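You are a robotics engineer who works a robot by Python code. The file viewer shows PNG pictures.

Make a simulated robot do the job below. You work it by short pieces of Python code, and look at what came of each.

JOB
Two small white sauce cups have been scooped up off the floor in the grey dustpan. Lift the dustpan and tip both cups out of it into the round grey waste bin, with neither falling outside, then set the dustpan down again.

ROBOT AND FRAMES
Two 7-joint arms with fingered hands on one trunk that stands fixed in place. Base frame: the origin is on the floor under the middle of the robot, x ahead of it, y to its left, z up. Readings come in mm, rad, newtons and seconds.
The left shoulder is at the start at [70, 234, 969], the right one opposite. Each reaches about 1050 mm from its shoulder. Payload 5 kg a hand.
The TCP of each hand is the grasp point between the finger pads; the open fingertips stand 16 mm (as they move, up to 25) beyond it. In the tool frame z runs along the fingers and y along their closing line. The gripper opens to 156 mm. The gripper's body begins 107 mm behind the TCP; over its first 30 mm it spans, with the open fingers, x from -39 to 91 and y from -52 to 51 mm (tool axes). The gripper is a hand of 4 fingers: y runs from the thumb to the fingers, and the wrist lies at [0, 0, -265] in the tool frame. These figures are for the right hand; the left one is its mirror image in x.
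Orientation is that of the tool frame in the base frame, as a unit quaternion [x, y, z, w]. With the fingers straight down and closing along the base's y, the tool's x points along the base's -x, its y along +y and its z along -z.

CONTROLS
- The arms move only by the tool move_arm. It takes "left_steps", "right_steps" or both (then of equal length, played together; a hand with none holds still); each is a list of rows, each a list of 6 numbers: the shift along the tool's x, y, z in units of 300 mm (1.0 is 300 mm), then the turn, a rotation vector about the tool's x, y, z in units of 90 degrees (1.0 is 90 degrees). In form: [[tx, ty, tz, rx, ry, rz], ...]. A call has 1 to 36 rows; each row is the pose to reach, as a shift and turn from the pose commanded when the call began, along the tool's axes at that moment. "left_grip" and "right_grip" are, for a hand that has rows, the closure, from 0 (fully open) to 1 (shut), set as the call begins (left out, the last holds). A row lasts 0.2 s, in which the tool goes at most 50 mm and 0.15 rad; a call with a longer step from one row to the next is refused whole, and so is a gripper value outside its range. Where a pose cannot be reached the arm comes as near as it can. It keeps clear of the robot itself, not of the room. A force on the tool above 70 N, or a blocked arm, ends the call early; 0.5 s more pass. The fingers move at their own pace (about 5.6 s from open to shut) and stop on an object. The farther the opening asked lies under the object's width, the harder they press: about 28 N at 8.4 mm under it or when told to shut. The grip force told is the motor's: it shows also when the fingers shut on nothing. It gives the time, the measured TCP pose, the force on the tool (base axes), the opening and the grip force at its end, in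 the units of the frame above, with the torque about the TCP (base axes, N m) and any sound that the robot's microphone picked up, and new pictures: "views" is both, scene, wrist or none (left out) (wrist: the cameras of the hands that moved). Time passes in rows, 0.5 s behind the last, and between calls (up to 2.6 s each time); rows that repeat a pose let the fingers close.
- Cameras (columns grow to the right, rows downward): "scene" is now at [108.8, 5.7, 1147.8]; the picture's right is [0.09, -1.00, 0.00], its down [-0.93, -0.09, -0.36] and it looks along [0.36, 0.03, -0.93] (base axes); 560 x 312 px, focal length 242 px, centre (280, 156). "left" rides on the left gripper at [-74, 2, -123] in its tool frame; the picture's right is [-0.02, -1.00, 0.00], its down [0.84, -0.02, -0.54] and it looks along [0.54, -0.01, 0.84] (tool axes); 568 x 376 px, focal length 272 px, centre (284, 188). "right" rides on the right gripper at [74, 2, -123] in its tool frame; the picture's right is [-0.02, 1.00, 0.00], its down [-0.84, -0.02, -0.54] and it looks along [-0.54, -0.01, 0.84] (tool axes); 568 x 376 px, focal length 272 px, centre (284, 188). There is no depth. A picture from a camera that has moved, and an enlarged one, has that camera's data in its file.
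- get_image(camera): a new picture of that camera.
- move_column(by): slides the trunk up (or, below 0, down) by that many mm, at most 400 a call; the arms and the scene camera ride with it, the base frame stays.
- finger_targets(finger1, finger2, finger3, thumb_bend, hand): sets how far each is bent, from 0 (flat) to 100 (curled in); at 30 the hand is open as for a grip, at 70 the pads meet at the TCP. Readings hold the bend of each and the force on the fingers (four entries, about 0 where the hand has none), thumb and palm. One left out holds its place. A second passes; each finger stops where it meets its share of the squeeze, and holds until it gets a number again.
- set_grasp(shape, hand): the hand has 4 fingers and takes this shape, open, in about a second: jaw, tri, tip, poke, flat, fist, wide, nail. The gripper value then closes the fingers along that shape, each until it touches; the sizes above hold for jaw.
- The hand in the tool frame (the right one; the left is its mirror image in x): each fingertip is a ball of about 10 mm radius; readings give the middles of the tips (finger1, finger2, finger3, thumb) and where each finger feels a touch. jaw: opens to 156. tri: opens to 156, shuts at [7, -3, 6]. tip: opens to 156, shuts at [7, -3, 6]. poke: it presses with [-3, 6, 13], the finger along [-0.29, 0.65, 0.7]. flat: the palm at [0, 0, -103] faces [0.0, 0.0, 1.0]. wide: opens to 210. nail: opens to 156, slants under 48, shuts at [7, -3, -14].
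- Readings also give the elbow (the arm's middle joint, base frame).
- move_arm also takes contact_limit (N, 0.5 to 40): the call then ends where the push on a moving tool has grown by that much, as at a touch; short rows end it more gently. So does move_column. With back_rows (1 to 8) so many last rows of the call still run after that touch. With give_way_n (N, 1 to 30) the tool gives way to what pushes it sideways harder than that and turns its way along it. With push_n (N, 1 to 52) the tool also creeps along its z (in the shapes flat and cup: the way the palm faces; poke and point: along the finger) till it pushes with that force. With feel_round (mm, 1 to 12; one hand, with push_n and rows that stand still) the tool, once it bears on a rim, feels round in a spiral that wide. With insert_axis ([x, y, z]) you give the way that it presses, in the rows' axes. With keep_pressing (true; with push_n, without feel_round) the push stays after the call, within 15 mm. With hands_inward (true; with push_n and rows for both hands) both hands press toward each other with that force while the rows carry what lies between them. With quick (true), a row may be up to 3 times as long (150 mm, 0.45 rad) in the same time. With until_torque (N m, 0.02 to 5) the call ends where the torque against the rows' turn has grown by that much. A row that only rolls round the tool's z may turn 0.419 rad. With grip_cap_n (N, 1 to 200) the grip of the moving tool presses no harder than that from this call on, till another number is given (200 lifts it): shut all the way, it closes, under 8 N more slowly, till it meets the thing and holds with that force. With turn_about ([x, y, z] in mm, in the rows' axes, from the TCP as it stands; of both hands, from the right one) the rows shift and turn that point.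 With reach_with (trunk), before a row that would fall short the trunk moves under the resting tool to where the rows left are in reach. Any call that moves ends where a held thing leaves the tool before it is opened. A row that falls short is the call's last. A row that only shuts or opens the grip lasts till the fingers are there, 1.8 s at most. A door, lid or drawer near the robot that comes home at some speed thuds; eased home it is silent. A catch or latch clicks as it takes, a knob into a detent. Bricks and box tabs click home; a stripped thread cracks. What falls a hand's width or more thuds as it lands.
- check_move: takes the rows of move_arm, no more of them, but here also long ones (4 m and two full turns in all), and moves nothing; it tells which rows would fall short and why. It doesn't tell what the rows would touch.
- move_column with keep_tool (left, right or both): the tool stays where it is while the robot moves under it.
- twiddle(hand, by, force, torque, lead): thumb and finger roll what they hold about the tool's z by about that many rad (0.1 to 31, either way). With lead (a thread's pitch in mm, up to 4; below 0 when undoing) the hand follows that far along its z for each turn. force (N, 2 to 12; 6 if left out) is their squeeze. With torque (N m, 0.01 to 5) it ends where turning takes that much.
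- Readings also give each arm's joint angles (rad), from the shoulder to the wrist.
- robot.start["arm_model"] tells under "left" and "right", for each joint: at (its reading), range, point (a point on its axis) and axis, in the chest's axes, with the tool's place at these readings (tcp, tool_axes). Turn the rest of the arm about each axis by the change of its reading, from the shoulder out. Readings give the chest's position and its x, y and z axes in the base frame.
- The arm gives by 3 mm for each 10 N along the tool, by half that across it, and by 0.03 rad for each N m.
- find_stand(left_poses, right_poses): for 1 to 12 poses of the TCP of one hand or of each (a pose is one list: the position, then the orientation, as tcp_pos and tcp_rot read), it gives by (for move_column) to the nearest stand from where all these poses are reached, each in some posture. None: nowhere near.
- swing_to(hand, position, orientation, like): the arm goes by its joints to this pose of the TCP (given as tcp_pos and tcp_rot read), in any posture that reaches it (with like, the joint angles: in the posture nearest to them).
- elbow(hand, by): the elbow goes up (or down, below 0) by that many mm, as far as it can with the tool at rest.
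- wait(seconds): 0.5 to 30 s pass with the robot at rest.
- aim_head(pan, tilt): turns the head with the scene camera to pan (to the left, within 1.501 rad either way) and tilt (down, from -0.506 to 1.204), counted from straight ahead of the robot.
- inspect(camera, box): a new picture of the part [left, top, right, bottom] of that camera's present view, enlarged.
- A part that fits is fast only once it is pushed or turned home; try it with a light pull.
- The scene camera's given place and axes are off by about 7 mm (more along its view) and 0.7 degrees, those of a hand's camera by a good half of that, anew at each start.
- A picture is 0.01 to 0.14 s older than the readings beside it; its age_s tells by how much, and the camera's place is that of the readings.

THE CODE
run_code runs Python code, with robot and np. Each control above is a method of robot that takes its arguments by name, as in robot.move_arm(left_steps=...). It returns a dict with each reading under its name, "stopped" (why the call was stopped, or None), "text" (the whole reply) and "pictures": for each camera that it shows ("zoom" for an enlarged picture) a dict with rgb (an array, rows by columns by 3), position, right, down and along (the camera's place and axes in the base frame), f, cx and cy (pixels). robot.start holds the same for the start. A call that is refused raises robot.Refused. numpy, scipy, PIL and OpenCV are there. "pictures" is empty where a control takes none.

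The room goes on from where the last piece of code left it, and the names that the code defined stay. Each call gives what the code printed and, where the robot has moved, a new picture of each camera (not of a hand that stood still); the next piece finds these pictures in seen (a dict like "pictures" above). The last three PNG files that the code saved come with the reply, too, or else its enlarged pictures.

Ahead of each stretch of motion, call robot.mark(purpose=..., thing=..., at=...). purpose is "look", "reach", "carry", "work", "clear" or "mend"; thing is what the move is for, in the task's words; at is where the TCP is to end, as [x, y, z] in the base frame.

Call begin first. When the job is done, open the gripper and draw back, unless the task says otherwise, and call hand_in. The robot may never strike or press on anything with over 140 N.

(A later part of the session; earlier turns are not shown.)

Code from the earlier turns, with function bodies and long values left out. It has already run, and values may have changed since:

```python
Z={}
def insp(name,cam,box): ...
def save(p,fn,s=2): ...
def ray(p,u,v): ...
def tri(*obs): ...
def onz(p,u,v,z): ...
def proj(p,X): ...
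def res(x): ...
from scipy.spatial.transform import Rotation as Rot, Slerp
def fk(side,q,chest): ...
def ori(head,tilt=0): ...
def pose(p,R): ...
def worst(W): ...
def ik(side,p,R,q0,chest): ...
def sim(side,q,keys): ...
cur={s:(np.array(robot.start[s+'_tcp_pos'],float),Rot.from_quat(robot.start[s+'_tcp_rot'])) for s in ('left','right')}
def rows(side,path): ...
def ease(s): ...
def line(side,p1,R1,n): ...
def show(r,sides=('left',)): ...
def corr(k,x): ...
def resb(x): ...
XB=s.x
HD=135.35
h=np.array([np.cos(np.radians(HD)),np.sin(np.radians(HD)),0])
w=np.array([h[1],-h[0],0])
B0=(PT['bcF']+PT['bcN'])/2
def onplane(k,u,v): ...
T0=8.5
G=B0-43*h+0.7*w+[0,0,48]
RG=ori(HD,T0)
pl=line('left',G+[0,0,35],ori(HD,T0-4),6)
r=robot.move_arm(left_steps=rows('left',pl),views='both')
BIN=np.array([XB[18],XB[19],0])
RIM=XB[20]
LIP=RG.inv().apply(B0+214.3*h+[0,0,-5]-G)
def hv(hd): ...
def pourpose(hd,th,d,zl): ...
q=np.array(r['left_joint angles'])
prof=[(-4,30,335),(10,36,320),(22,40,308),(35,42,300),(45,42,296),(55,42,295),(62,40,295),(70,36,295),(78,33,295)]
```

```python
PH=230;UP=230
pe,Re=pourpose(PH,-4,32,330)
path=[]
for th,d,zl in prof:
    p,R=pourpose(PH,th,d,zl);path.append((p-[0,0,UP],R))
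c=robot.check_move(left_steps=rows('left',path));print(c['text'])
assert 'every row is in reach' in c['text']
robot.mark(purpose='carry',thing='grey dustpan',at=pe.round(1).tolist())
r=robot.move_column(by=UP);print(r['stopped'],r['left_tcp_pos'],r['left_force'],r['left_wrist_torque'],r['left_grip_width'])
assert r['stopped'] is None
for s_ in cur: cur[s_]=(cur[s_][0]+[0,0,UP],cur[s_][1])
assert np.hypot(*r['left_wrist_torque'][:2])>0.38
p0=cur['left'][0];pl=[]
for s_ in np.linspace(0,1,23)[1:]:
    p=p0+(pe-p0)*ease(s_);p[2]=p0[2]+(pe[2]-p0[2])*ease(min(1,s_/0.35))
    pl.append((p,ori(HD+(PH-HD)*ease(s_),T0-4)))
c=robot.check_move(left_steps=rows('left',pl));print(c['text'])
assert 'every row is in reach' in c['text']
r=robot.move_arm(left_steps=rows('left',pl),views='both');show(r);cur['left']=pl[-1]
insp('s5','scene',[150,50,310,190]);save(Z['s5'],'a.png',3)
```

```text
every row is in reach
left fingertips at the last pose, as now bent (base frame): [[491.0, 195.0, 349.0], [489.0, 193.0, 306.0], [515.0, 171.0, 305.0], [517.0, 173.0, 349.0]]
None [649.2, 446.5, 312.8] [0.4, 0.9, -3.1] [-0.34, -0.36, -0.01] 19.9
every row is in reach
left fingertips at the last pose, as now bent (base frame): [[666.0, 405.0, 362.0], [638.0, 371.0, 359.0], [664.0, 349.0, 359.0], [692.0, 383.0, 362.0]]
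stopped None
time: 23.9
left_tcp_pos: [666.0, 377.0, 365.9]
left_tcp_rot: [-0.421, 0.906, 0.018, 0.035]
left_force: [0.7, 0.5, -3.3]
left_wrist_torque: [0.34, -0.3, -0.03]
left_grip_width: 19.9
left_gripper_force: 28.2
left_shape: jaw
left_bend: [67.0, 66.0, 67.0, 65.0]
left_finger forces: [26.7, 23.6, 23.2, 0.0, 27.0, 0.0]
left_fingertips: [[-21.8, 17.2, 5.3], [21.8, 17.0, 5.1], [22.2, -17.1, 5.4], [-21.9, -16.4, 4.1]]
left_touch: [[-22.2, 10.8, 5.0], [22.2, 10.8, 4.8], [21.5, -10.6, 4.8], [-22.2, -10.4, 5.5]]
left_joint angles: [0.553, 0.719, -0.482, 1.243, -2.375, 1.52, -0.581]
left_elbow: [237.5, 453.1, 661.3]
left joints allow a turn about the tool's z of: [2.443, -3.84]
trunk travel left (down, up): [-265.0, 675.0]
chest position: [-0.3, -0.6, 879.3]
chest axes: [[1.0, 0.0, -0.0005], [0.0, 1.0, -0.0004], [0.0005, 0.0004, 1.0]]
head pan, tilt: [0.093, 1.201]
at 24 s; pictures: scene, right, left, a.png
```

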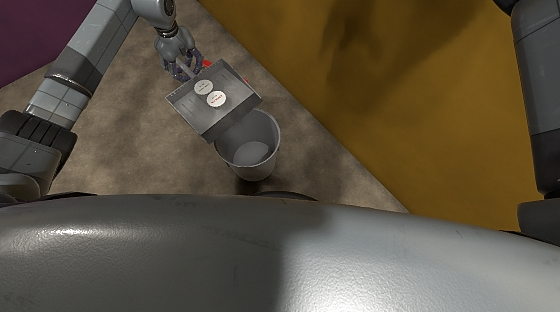

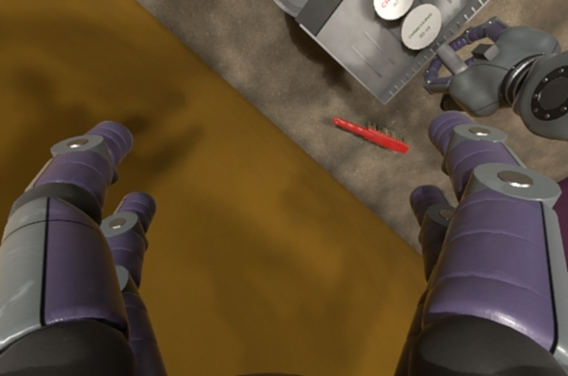

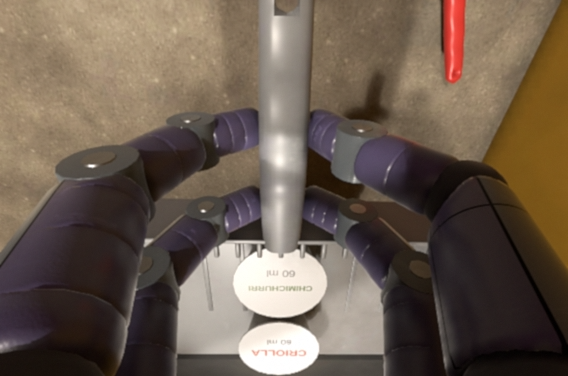

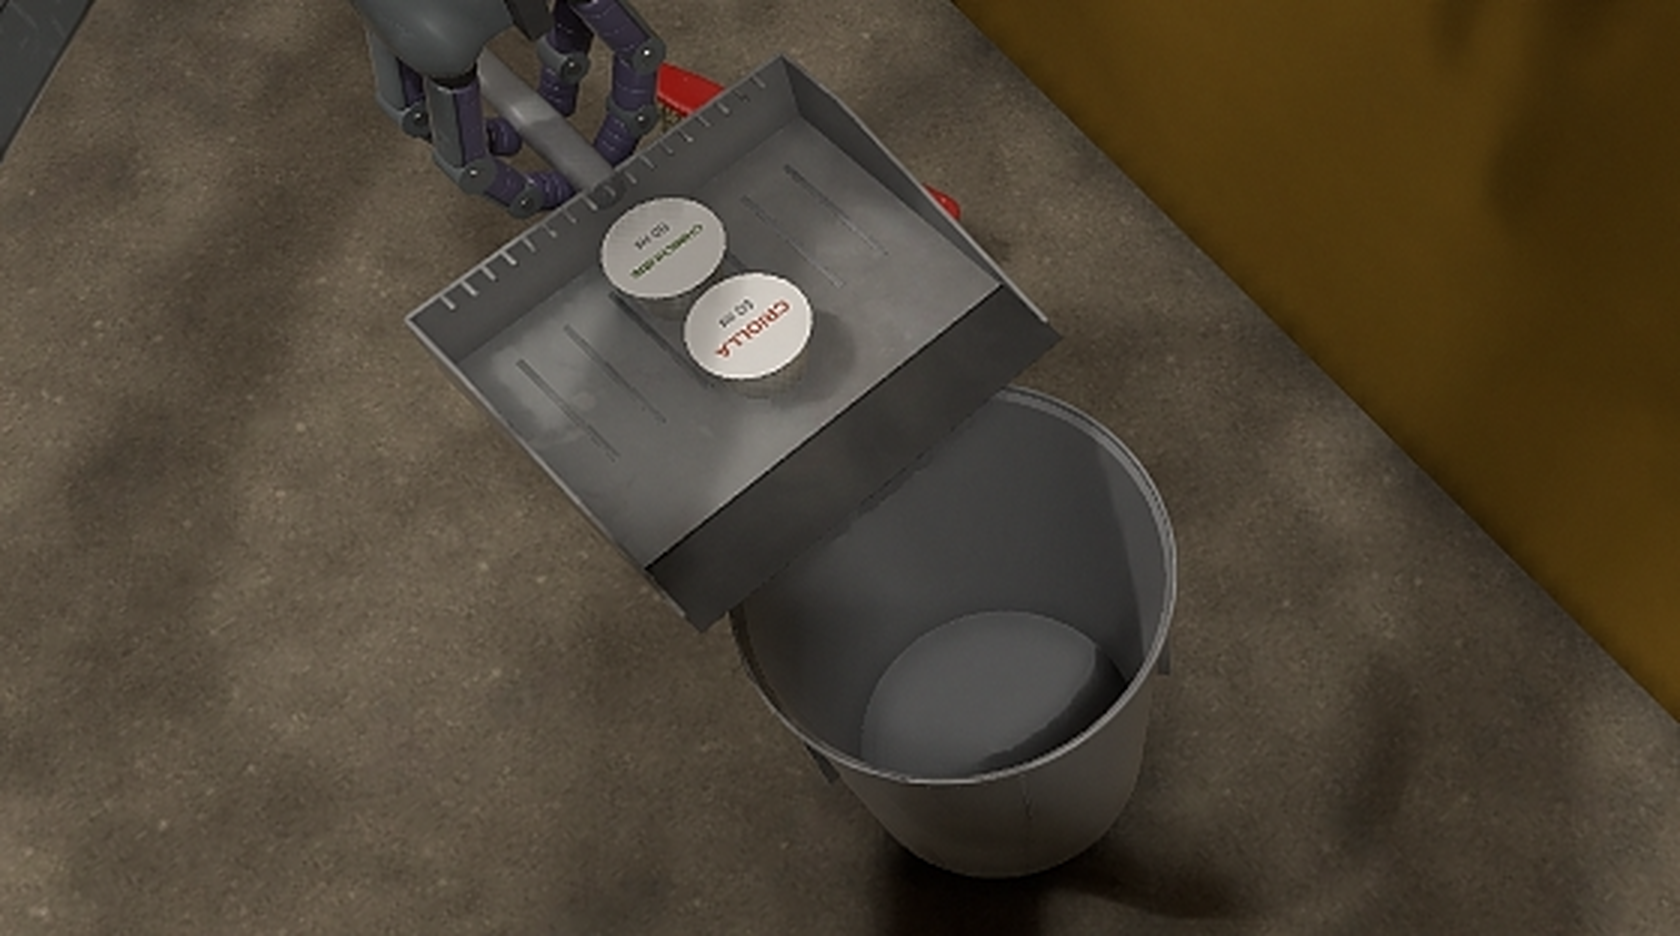

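```python
c5=corr('s5',XB);tp=np.array(r['left_tcp_pos']);tR=Rot.from_quat(r['left_tcp_rot'])
for sg in (1,-1):
    X=tp+tR.apply(LIP+[0,121*sg,0]);print(X,proj(c5,X)*3)
for z in (320,330,340):
    a=onz(c5,703/3,632/3,z);b=onz(c5,1063/3,337/3,z);m=(a+b)/2-BIN;print(z,np.linalg.norm(a-b),m@hv(PH),m@hv(PH+90))
print([round(np.hypot(*(onz(c5,u/3,v/3,RIM)-BIN)[:2]),1) for u,v in [(1177,560),(950,784),(770,705),(1100,420)]])
from scipy.interpolate import PchipInterpolator as PC
pf=np.array([(-4,32,330),(10,35,314),(22,38,300),(35,40,291),(45,40,289),(55,38,289),(70,32,289)],float)
fd=PC(pf[:,0],pf[:,1]);fz=PC(pf[:,0],pf[:,2])
def pp(th): return pourpose(PH,th,float(fd(th)),float(fz(th)))
pour=[pp(-4+60*ease(s_)) for s_ in np.linspace(0,1,29)[1:]]
print(robot.check_move(left_steps=rows('left',pour))['text'])
```

```text
[406.09089706 255.60923665 331.31791238] [705.21997183 634.3631077 ]
[591.07518519  99.58285078 330.55629554] [1067.0364471   337.62800138]
320 244.3012279952763 -40.2301770547342 0.37877086995820186
330 240.89535072308888 -34.98489605991002 -2.1385744153246478
340 237.5658224576928 -29.77175444557014 -4.617617478451582
[np.float64(120.1), np.float64(119.7), np.float64(119.3), np.float64(121.1)]
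every row is in reach
left fingertips at the last pose, as now bent (base frame): [[562.0, 280.0, 550.0], [550.0, 265.0, 510.0], [576.0, 244.0, 510.0], [588.0, 258.0, 550.0]]
at 24 s; pictures: scene
```

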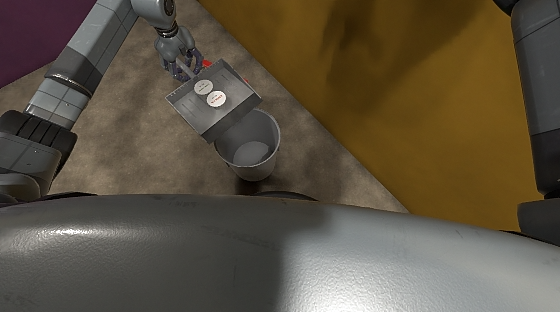

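```python
robot.mark(purpose='work',thing='tip both sauce cups from the dustpan into the waste bin',at=pour[-1][0].round(1).tolist())
r=robot.move_arm(left_steps=rows('left',pour),views='both');show(r)
cur['left']=pour[-1] if r['stopped'] is None else (np.array(r['left_tcp_pos']),Rot.from_quat(r['left_tcp_rot']))
insp('s6','scene',[170,70,310,195]);save(Z['s6'],'a.png',3)
```

```text
stopped None
time: 30.7
left_tcp_pos: [564.7, 257.9, 531.2]
left_tcp_rot: [-0.358, 0.768, 0.225, 0.48]
left_force: [0.6, 0.1, -2.3]
left_wrist_torque: [0.1, -0.05, -0.01]
left_grip_width: 19.3
left_gripper_force: 28.2
left_shape: jaw
left_bend: [67.0, 67.0, 67.0, 65.0]
left_finger forces: [24.6, 25.3, 25.3, 0.1, 24.6, 0.1]
left_fingertips: [[-21.8, 17.2, 5.3], [21.8, 17.0, 5.1], [22.2, -17.1, 5.4], [-21.9, -16.4, 4.1]]
left_touch: [[-22.1, 11.3, 4.9], [22.1, 11.0, 4.7], [22.4, -11.4, 4.3], [-22.0, -11.1, 5.0]]
left_joint angles: [1.328, 0.794, -1.766, 2.072, -2.827, 2.007, 0.532]
left_elbow: [331.7, 461.5, 807.3]
left joints allow a turn about the tool's z of: [4.014, -2.443]
trunk travel left (down, up): [-265.0, 675.0]
chest position: [-0.3, -0.8, 879.4]
chest axes: [[1.0, 0.0, -0.0005], [0.0, 1.0, -0.0001], [0.0005, 0.0001, 1.0]]
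head pan, tilt: [0.093, 1.201]
heard: thud, thud
at 31 s; pictures: scene, left, a.png
```

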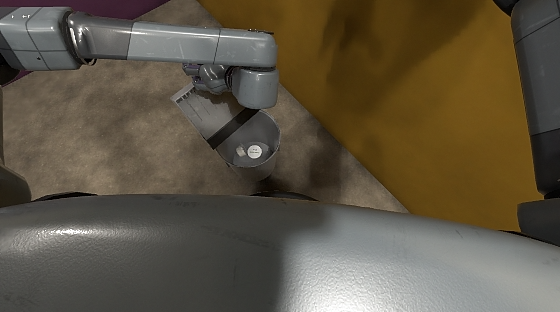

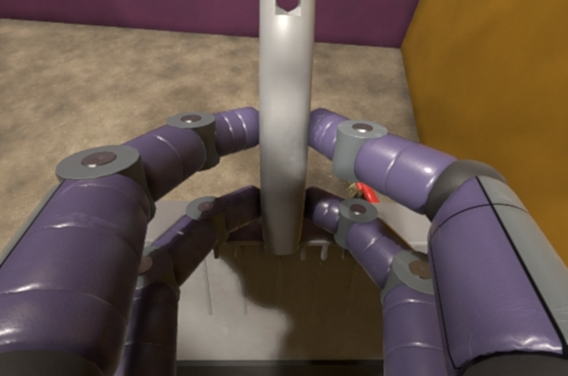

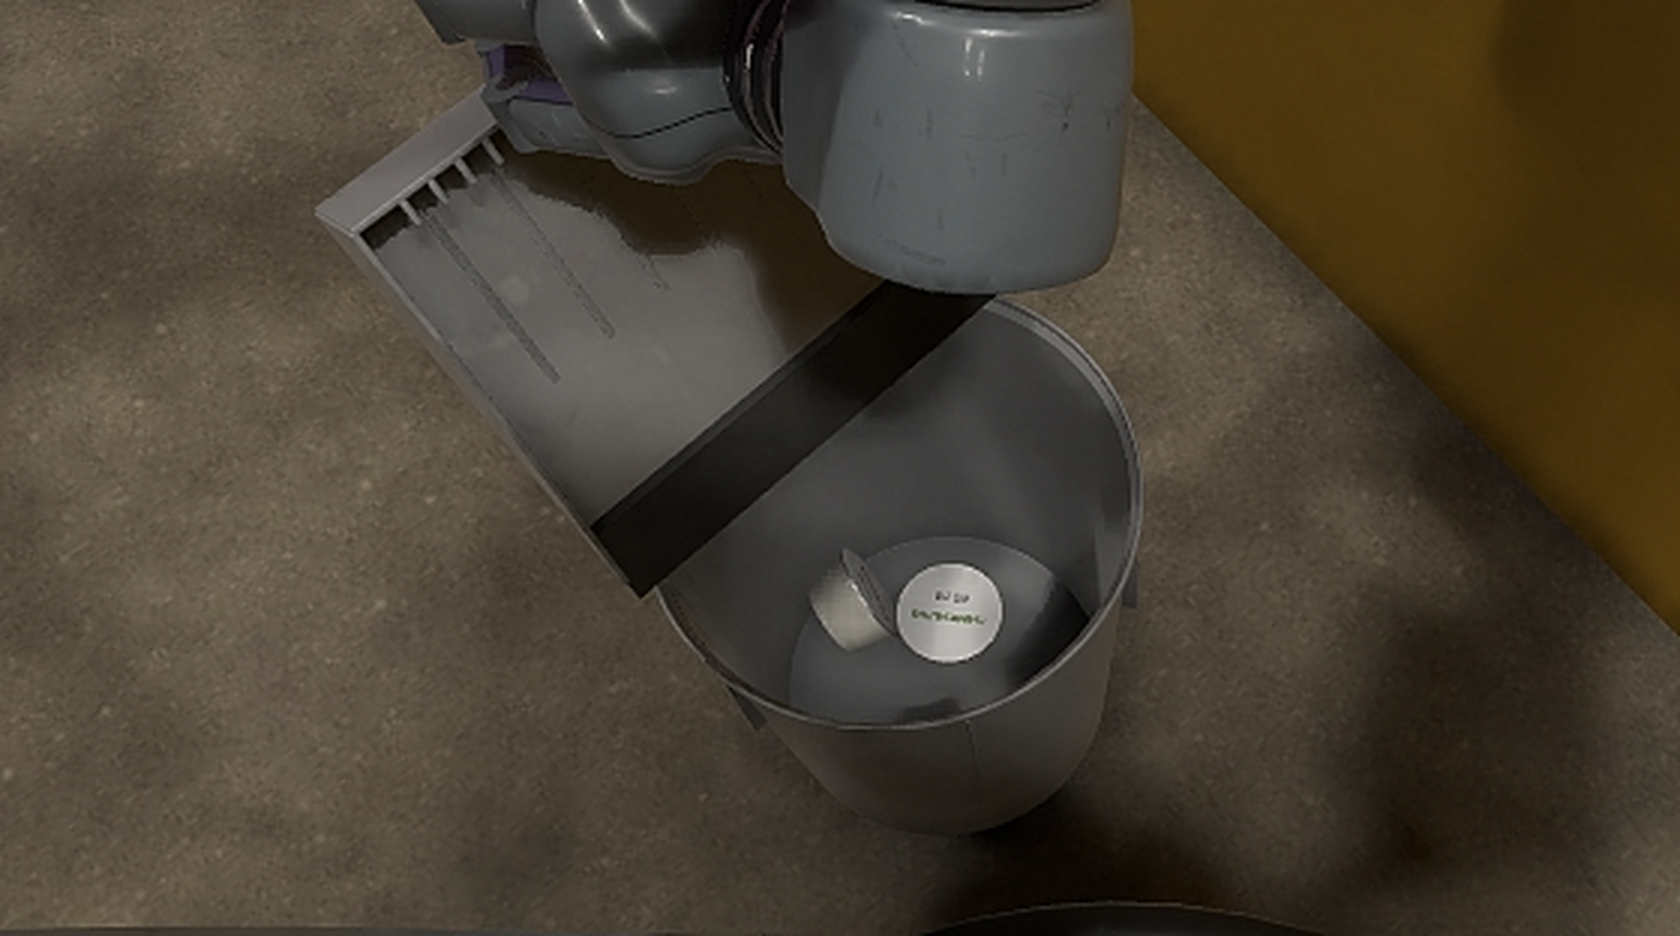

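```python
p0=cur['left'][0];p1=G+[0,0,UP+18];pl=[]
for s_ in np.linspace(0,1,29)[1:]:
    p=p0+(p1-p0)*ease(min(1,s_/0.85));p[2]=p0[2]+(p1[2]-p0[2])*ease(s_)
    pl.append((p,ori(PH+(HD-PH)*ease(np.clip((s_-0.08)/0.87,0,1)),T0+56*(1-ease(min(1,s_/0.8))))))
loc=np.array([RG.inv().apply(B0+a*h+b*w-G) for a in np.linspace(0,215,8) for b in np.linspace(-122,122,9)])
cl=[]
for p,R in pl:
    X=p+R.apply(loc);dr=np.maximum(0,np.hypot(*(X-BIN)[:,:2].T)-122);cl.append(np.hypot(dr,np.maximum(0,X[:,2]-RIM)).min())
print(np.round(cl));c=robot.check_move(left_steps=rows('left',pl));print(c['text'])
assert min(cl)>17 and 'every row is in reach' in c['text']
robot.mark(purpose='carry',thing='grey dustpan',at=G.round(1).tolist())
r=robot.move_arm(left_steps=rows('left',pl));show(r)
assert r['stopped'] is None and np.linalg.norm(np.array(r['left_tcp_pos'])-p1)<5
cur['left']=pl[-1]
r=robot.move_column(by=-UP);show(r)
for s_ in cur: cur[s_]=(cur[s_][0]-[0,0,UP],cur[s_][1])
```

```text
[ 20.  20.  18.  17.  16.  14.  14.  13.  13.  14.  15.  16.  18.  19.
  30.  45.  57.  69.  78.  86.  95. 104. 111. 116. 119. 121. 121. 121.]
every row is in reach
left fingertips at the last pose, as now bent (base frame): [[676.0, 443.0, 295.0], [645.0, 474.0, 288.0], [621.0, 449.0, 288.0], [652.0, 419.0, 295.0]]
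Traceback (most recent call last):
  File "code20", line 11, in <module>
    assert min(cl)>17 and 'every row is in reach' in c['text']
           ^^^^^^^^^^^^^^^^^^^^^^^^^^^^^^^^^^^^^^^^^^^^^^^^^^^
AssertionError
at 31 s; pictures: scene
```

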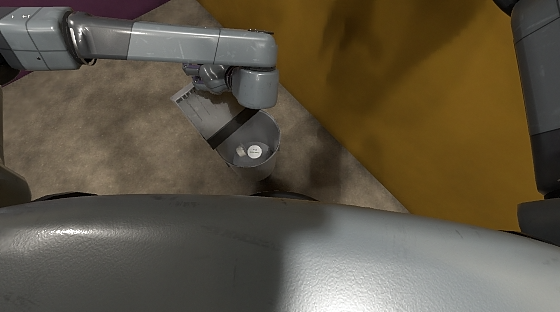

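```python
pl=[]
for s_ in np.linspace(0,1,29)[1:]:
    p=p0+(p1-p0)*ease(min(1,s_/0.85));p[2]=p0[2]+(p1[2]-p0[2])*ease(max(0,(s_-0.15)/0.85))
    pl.append((p,ori(PH+(HD-PH)*ease(np.clip((s_-0.08)/0.87,0,1)),T0+56*(1-ease(min(1,s_/0.8))))))
cl=[]
for p,R in pl:
    X=p+R.apply(loc);dr=np.maximum(0,np.hypot(*(X-BIN)[:,:2].T)-122);cl.append(np.hypot(dr,np.maximum(0,X[:,2]-RIM)).min())
print(np.round(cl));c=robot.check_move(left_steps=rows('left',pl));print(c['text'])
assert min(cl)>17 and 'every row is in reach' in c['text']
robot.mark(purpose='carry',thing='grey dustpan',at=G.round(1).tolist())
r=robot.move_arm(left_steps=rows('left',pl));show(r)
assert r['stopped'] is None and np.linalg.norm(np.array(r['left_tcp_pos'])-p1)<5
cur['left']=pl[-1]
r=robot.move_column(by=-UP);show(r)
for s_ in cur: cur[s_]=(cur[s_][0]-[0,0,UP],cur[s_][1])
```

```text
[ 21.  23.  26.  30.  35.  38.  41.  44.  46.  47.  49.  50.  50.  50.
  57.  68.  76.  82.  87.  91.  98. 105. 111. 116. 119. 121. 121. 121.]
every row is in reach
left fingertips at the last pose, as now bent (base frame): [[676.0, 443.0, 295.0], [645.0, 474.0, 288.0], [621.0, 449.0, 288.0], [652.0, 419.0, 295.0]]
stopped None
time: 36.5
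left_tcp_pos: [647.9, 446.2, 296.4]
left_tcp_rot: [0.377, 0.923, -0.031, 0.069]
left_force: [0.5, -0.4, -2.3]
left_wrist_torque: [-0.2, -0.2, 0.02]
left_grip_width: 19.3
left_gripper_force: 28.1
left_shape: jaw
left_bend: [67.0, 67.0, 67.0, 65.0]
left_finger forces: [24.7, 25.1, 25.2, 0.1, 24.7, 0.0]
left_fingertips: [[-21.8, 17.2, 5.3], [21.8, 17.0, 5.1], [22.2, -17.1, 5.4], [-21.9, -16.4, 4.1]]
left_touch: [[-21.6, 10.3, 4.3], [22.5, 11.2, 4.9], [21.7, -10.3, 5.9], [-22.4, -11.7, 5.2]]
left_joint angles: [1.211, 1.0, -1.88, 1.028, -1.267, 0.845, -2.426]
left_elbow: [270.1, 513.1, 792.8]
left joints allow a turn about the tool's z of: [0.524, -5.585]
trunk travel left (down, up): [-265.0, 675.0]
chest position: [0.3, 0.6, 878.6]
chest axes: [[1.0, 0.0, -0.0004], [0.0, 1.0, -0.0004], [0.0004, 0.0004, 1.0]]
head pan, tilt: [0.093, 1.201]
stopped None
time: 39.7
left_tcp_pos: [647.8, 445.5, 67.5]
left_tcp_rot: [0.38, 0.922, -0.03, 0.068]
left_force: [0.1, -0.9, -2.0]
left_wrist_torque: [-0.18, -0.22, 0.02]
left_grip_width: 19.3
left_gripper_force: 27.6
left_shape: jaw
left_bend: [67.0, 67.0, 67.0, 65.0]
left_finger forces: [24.7, 25.1, 25.3, 0.0, 24.7, 0.1]
left_fingertips: [[-21.8, 17.2, 5.3], [21.8, 17.0, 5.1], [22.2, -17.1, 5.4], [-21.9, -16.4, 4.1]]
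left_touch: [[-22.0, 11.4, 4.6], [22.2, 10.5, 5.4], [22.6, -10.8, 5.4], [-22.1, -10.5, 4.5]]
left_joint angles: [1.222, 0.997, -1.899, 1.028, -1.257, 0.845, -2.436]
left_elbow: [269.1, 509.7, 564.2]
trunk travel left (down, up): [-35.0, 905.0]
chest position: [0.3, 0.2, 647.8]
chest axes: [[1.0, 0.0, -0.0006], [0.0, 1.0, -0.0006], [0.0006, 0.0006, 1.0]]
head pan, tilt: [0.093, 1.201]
at 40 s; pictures: scene, right, left
```

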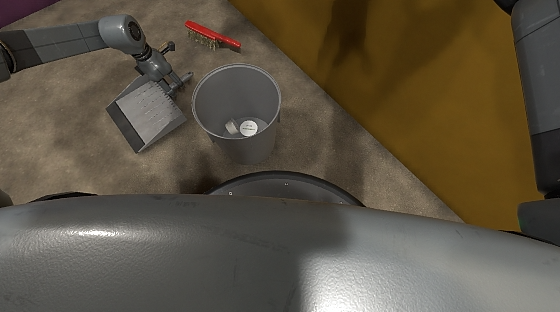

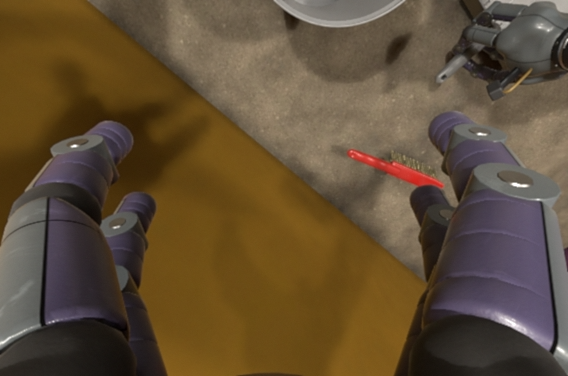

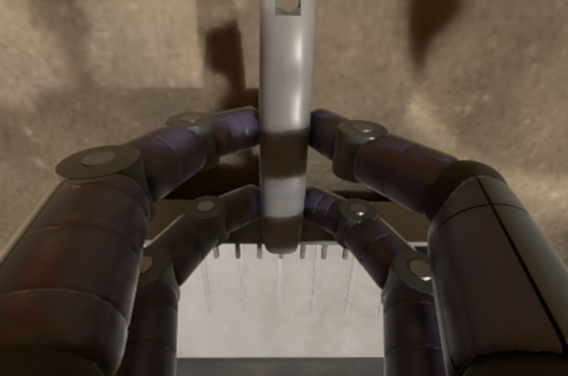

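```python
pl=line('left',cur['left'][0]-[0,0,20.5],RG,6)
robot.mark(purpose='carry',thing='grey dustpan',at=G.round(1).tolist())
r=robot.move_arm(left_steps=rows('left',pl),contact_limit=4);show(r)
cur['left']=(np.array(r['left_tcp_pos']),Rot.from_quat(r['left_tcp_rot']))
```

```text
stopped None
time: 41.2
left_tcp_pos: [649.1, 446.8, 46.1]
left_tcp_rot: [0.38, 0.922, -0.031, 0.065]
left_force: [0.8, -0.7, -2.5]
left_wrist_torque: [-0.14, -0.07, 0.02]
left_grip_width: 19.3
left_gripper_force: 28.2
left_shape: jaw
left_bend: [67.0, 67.0, 67.0, 65.0]
left_finger forces: [24.7, 25.6, 26.4, 0.0, 23.8, 0.0]
left_fingertips: [[-21.8, 17.2, 5.3], [21.8, 17.0, 5.1], [22.2, -17.1, 5.4], [-21.9, -16.4, 4.1]]
left_touch: [[-22.1, 11.1, 4.8], [21.6, 11.4, 4.6], [22.5, -11.8, 4.1], [-22.6, -10.9, 4.9]]
left_joint angles: [1.178, 0.958, -1.888, 0.967, -1.232, 0.827, -2.466]
left_elbow: [276.4, 504.7, 552.8]
left joints allow a turn about the tool's z of: [0.524, -5.585]
trunk travel left (down, up): [-35.0, 905.0]
chest position: [0.2, 0.1, 647.8]
chest axes: [[1.0, 0.0, -0.0005], [0.0, 1.0, -0.0004], [0.0005, 0.0004, 1.0]]
head pan, tilt: [0.093, 1.201]
at 41 s; pictures: scene, left
```

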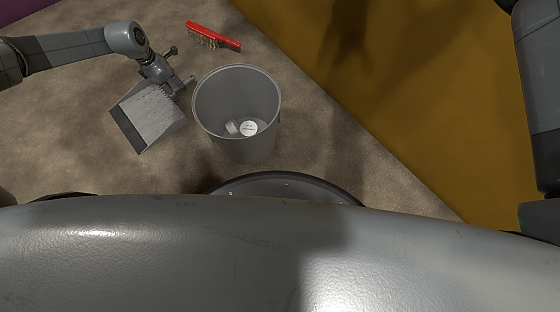

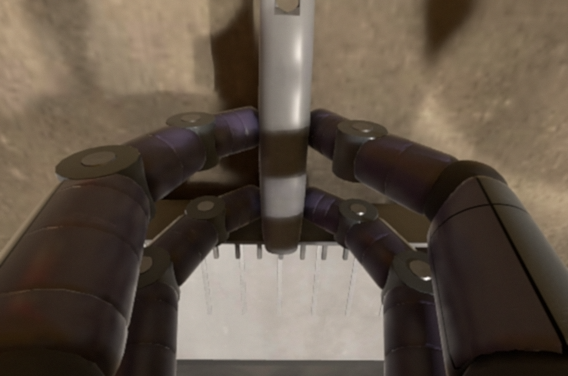

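```python
p0,R_=cur['left'];p0=p0-[0,0,1]
pl=[(p0,R_)]*6+[(p0+np.array([0,0,190])*ease(s_),R_) for s_ in np.linspace(0,1,15)[1:]]
c=robot.check_move(left_steps=rows('left',pl));print(c['text']);assert 'every row is in reach' in c['text']
robot.mark(purpose='clear',thing='grey dustpan',at=pl[-1][0].round(1).tolist())
r=robot.move_arm(left_steps=rows('left',pl),left_grip=0.0,views='both');show(r);cur['left']=pl[-1]
insp('s7','scene',[100,65,205,160]);save(Z['s7'],'a.png',3)
insp('s8','scene',[185,55,290,170]);save(Z['s8'],'b.png',3)
```

```text
every row is in reach
left fingertips at the last pose, as now bent (base frame): [[675.0, 443.0, 233.0], [644.0, 473.0, 227.0], [620.0, 449.0, 227.0], [651.0, 418.0, 233.0]]
stopped None
time: 45.5
left_tcp_pos: [645.6, 447.1, 236.4]
left_tcp_rot: [0.379, 0.922, -0.028, 0.068]
left_force: [-0.5, -0.1, 0.0]
left_wrist_torque: [-0.02, -0.04, -0.04]
left_grip_width: 155.9
left_gripper_force: 0.0
left_shape: jaw
left_bend: [30.0, 30.0, 30.0, 30.0]
left_finger forces: [0.0, 0.1, 0.0, 0.0, 0.0, 0.0]
left_fingertips: [[-22.2, 88.5, 6.3], [22.0, 87.7, 6.8], [21.8, -88.0, 6.0], [-22.0, -87.6, 5.8]]
left_joint angles: [1.496, 1.204, -1.845, 1.314, -1.403, 1.121, -2.29]
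left_elbow: [222.6, 549.6, 632.1]
left joints allow a turn about the tool's z of: [0.698, -5.236]
trunk travel left (down, up): [-35.0, 905.0]
chest position: [-0.2, 0.6, 650.4]
chest axes: [[1.0, 0.0, -0.0002], [0.0, 1.0, -0.0002], [0.0002, 0.0002, 1.0]]
head pan, tilt: [0.093, 1.201]
at 46 s; pictures: scene, left, a.png, b.png
```

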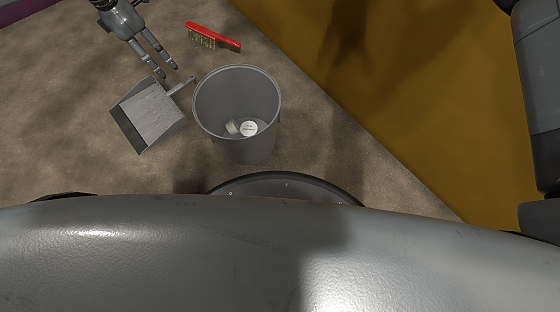

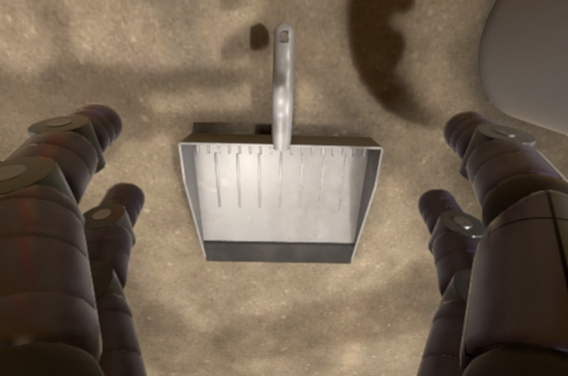

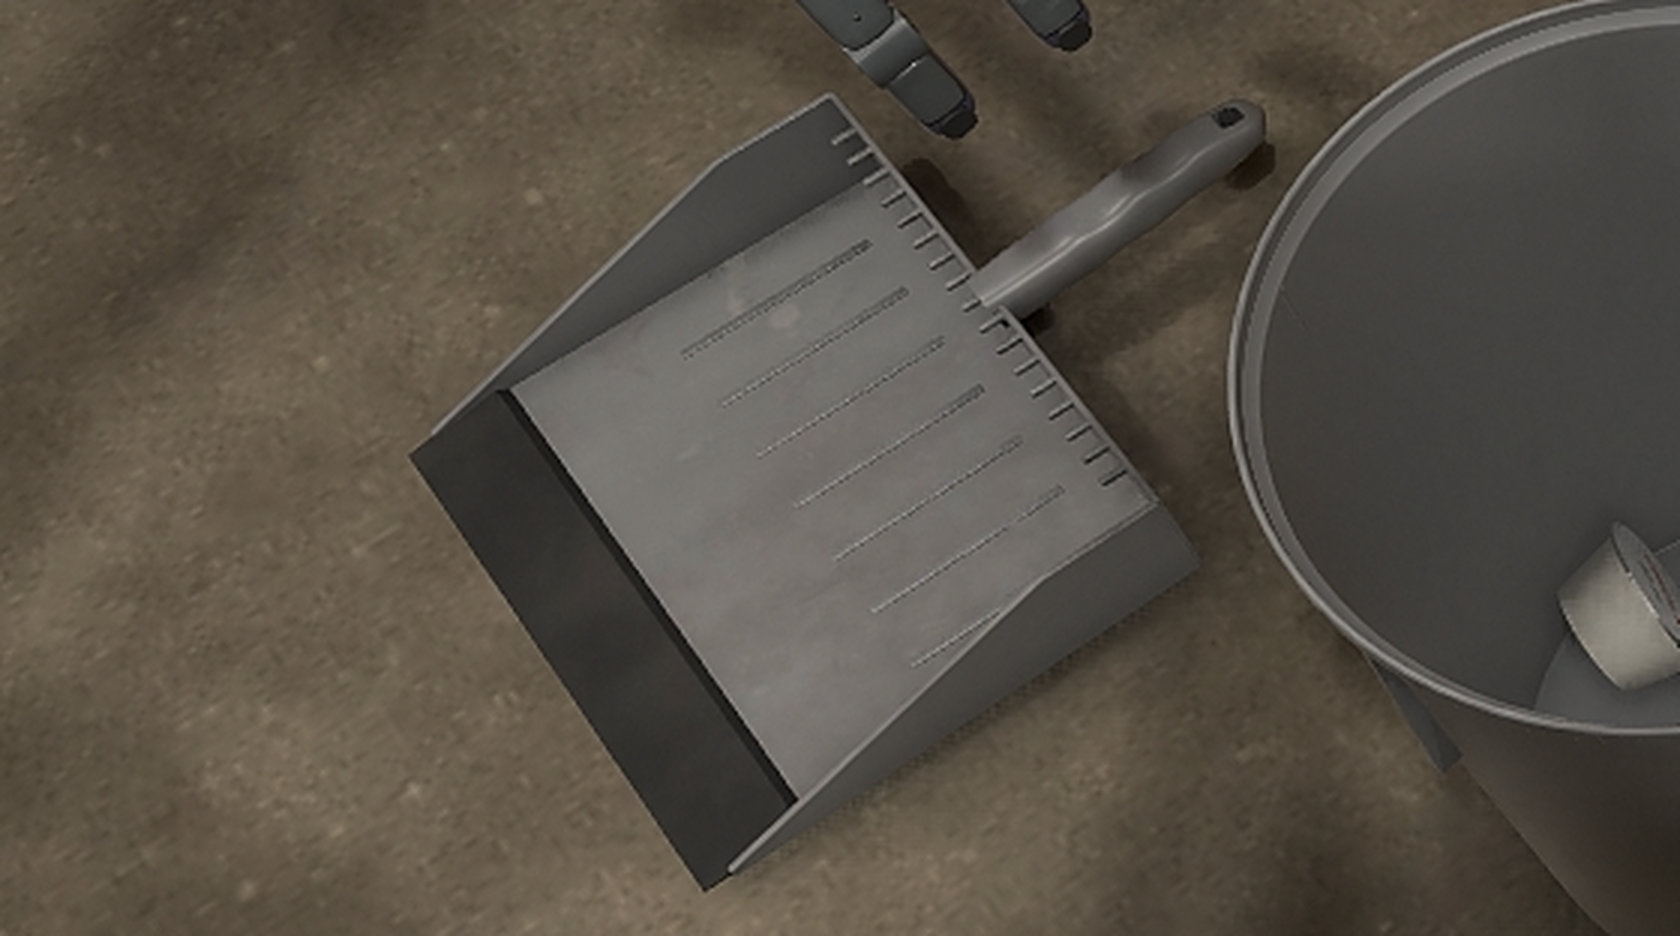

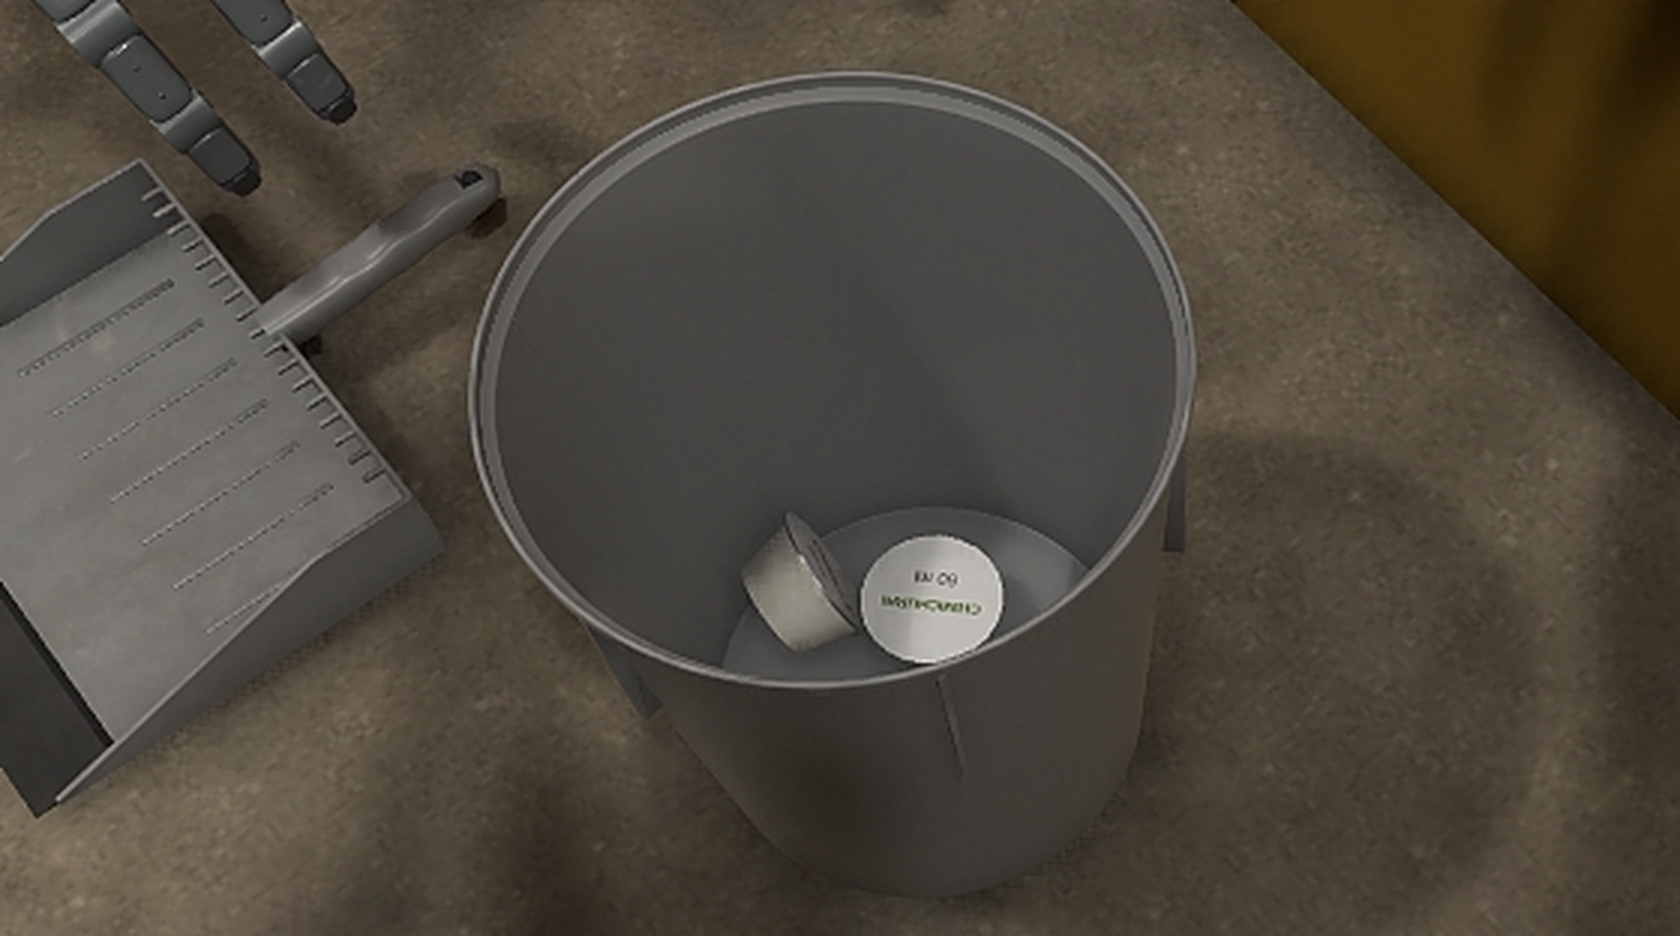

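Request:
hand_in()

```text
Handed in.
```

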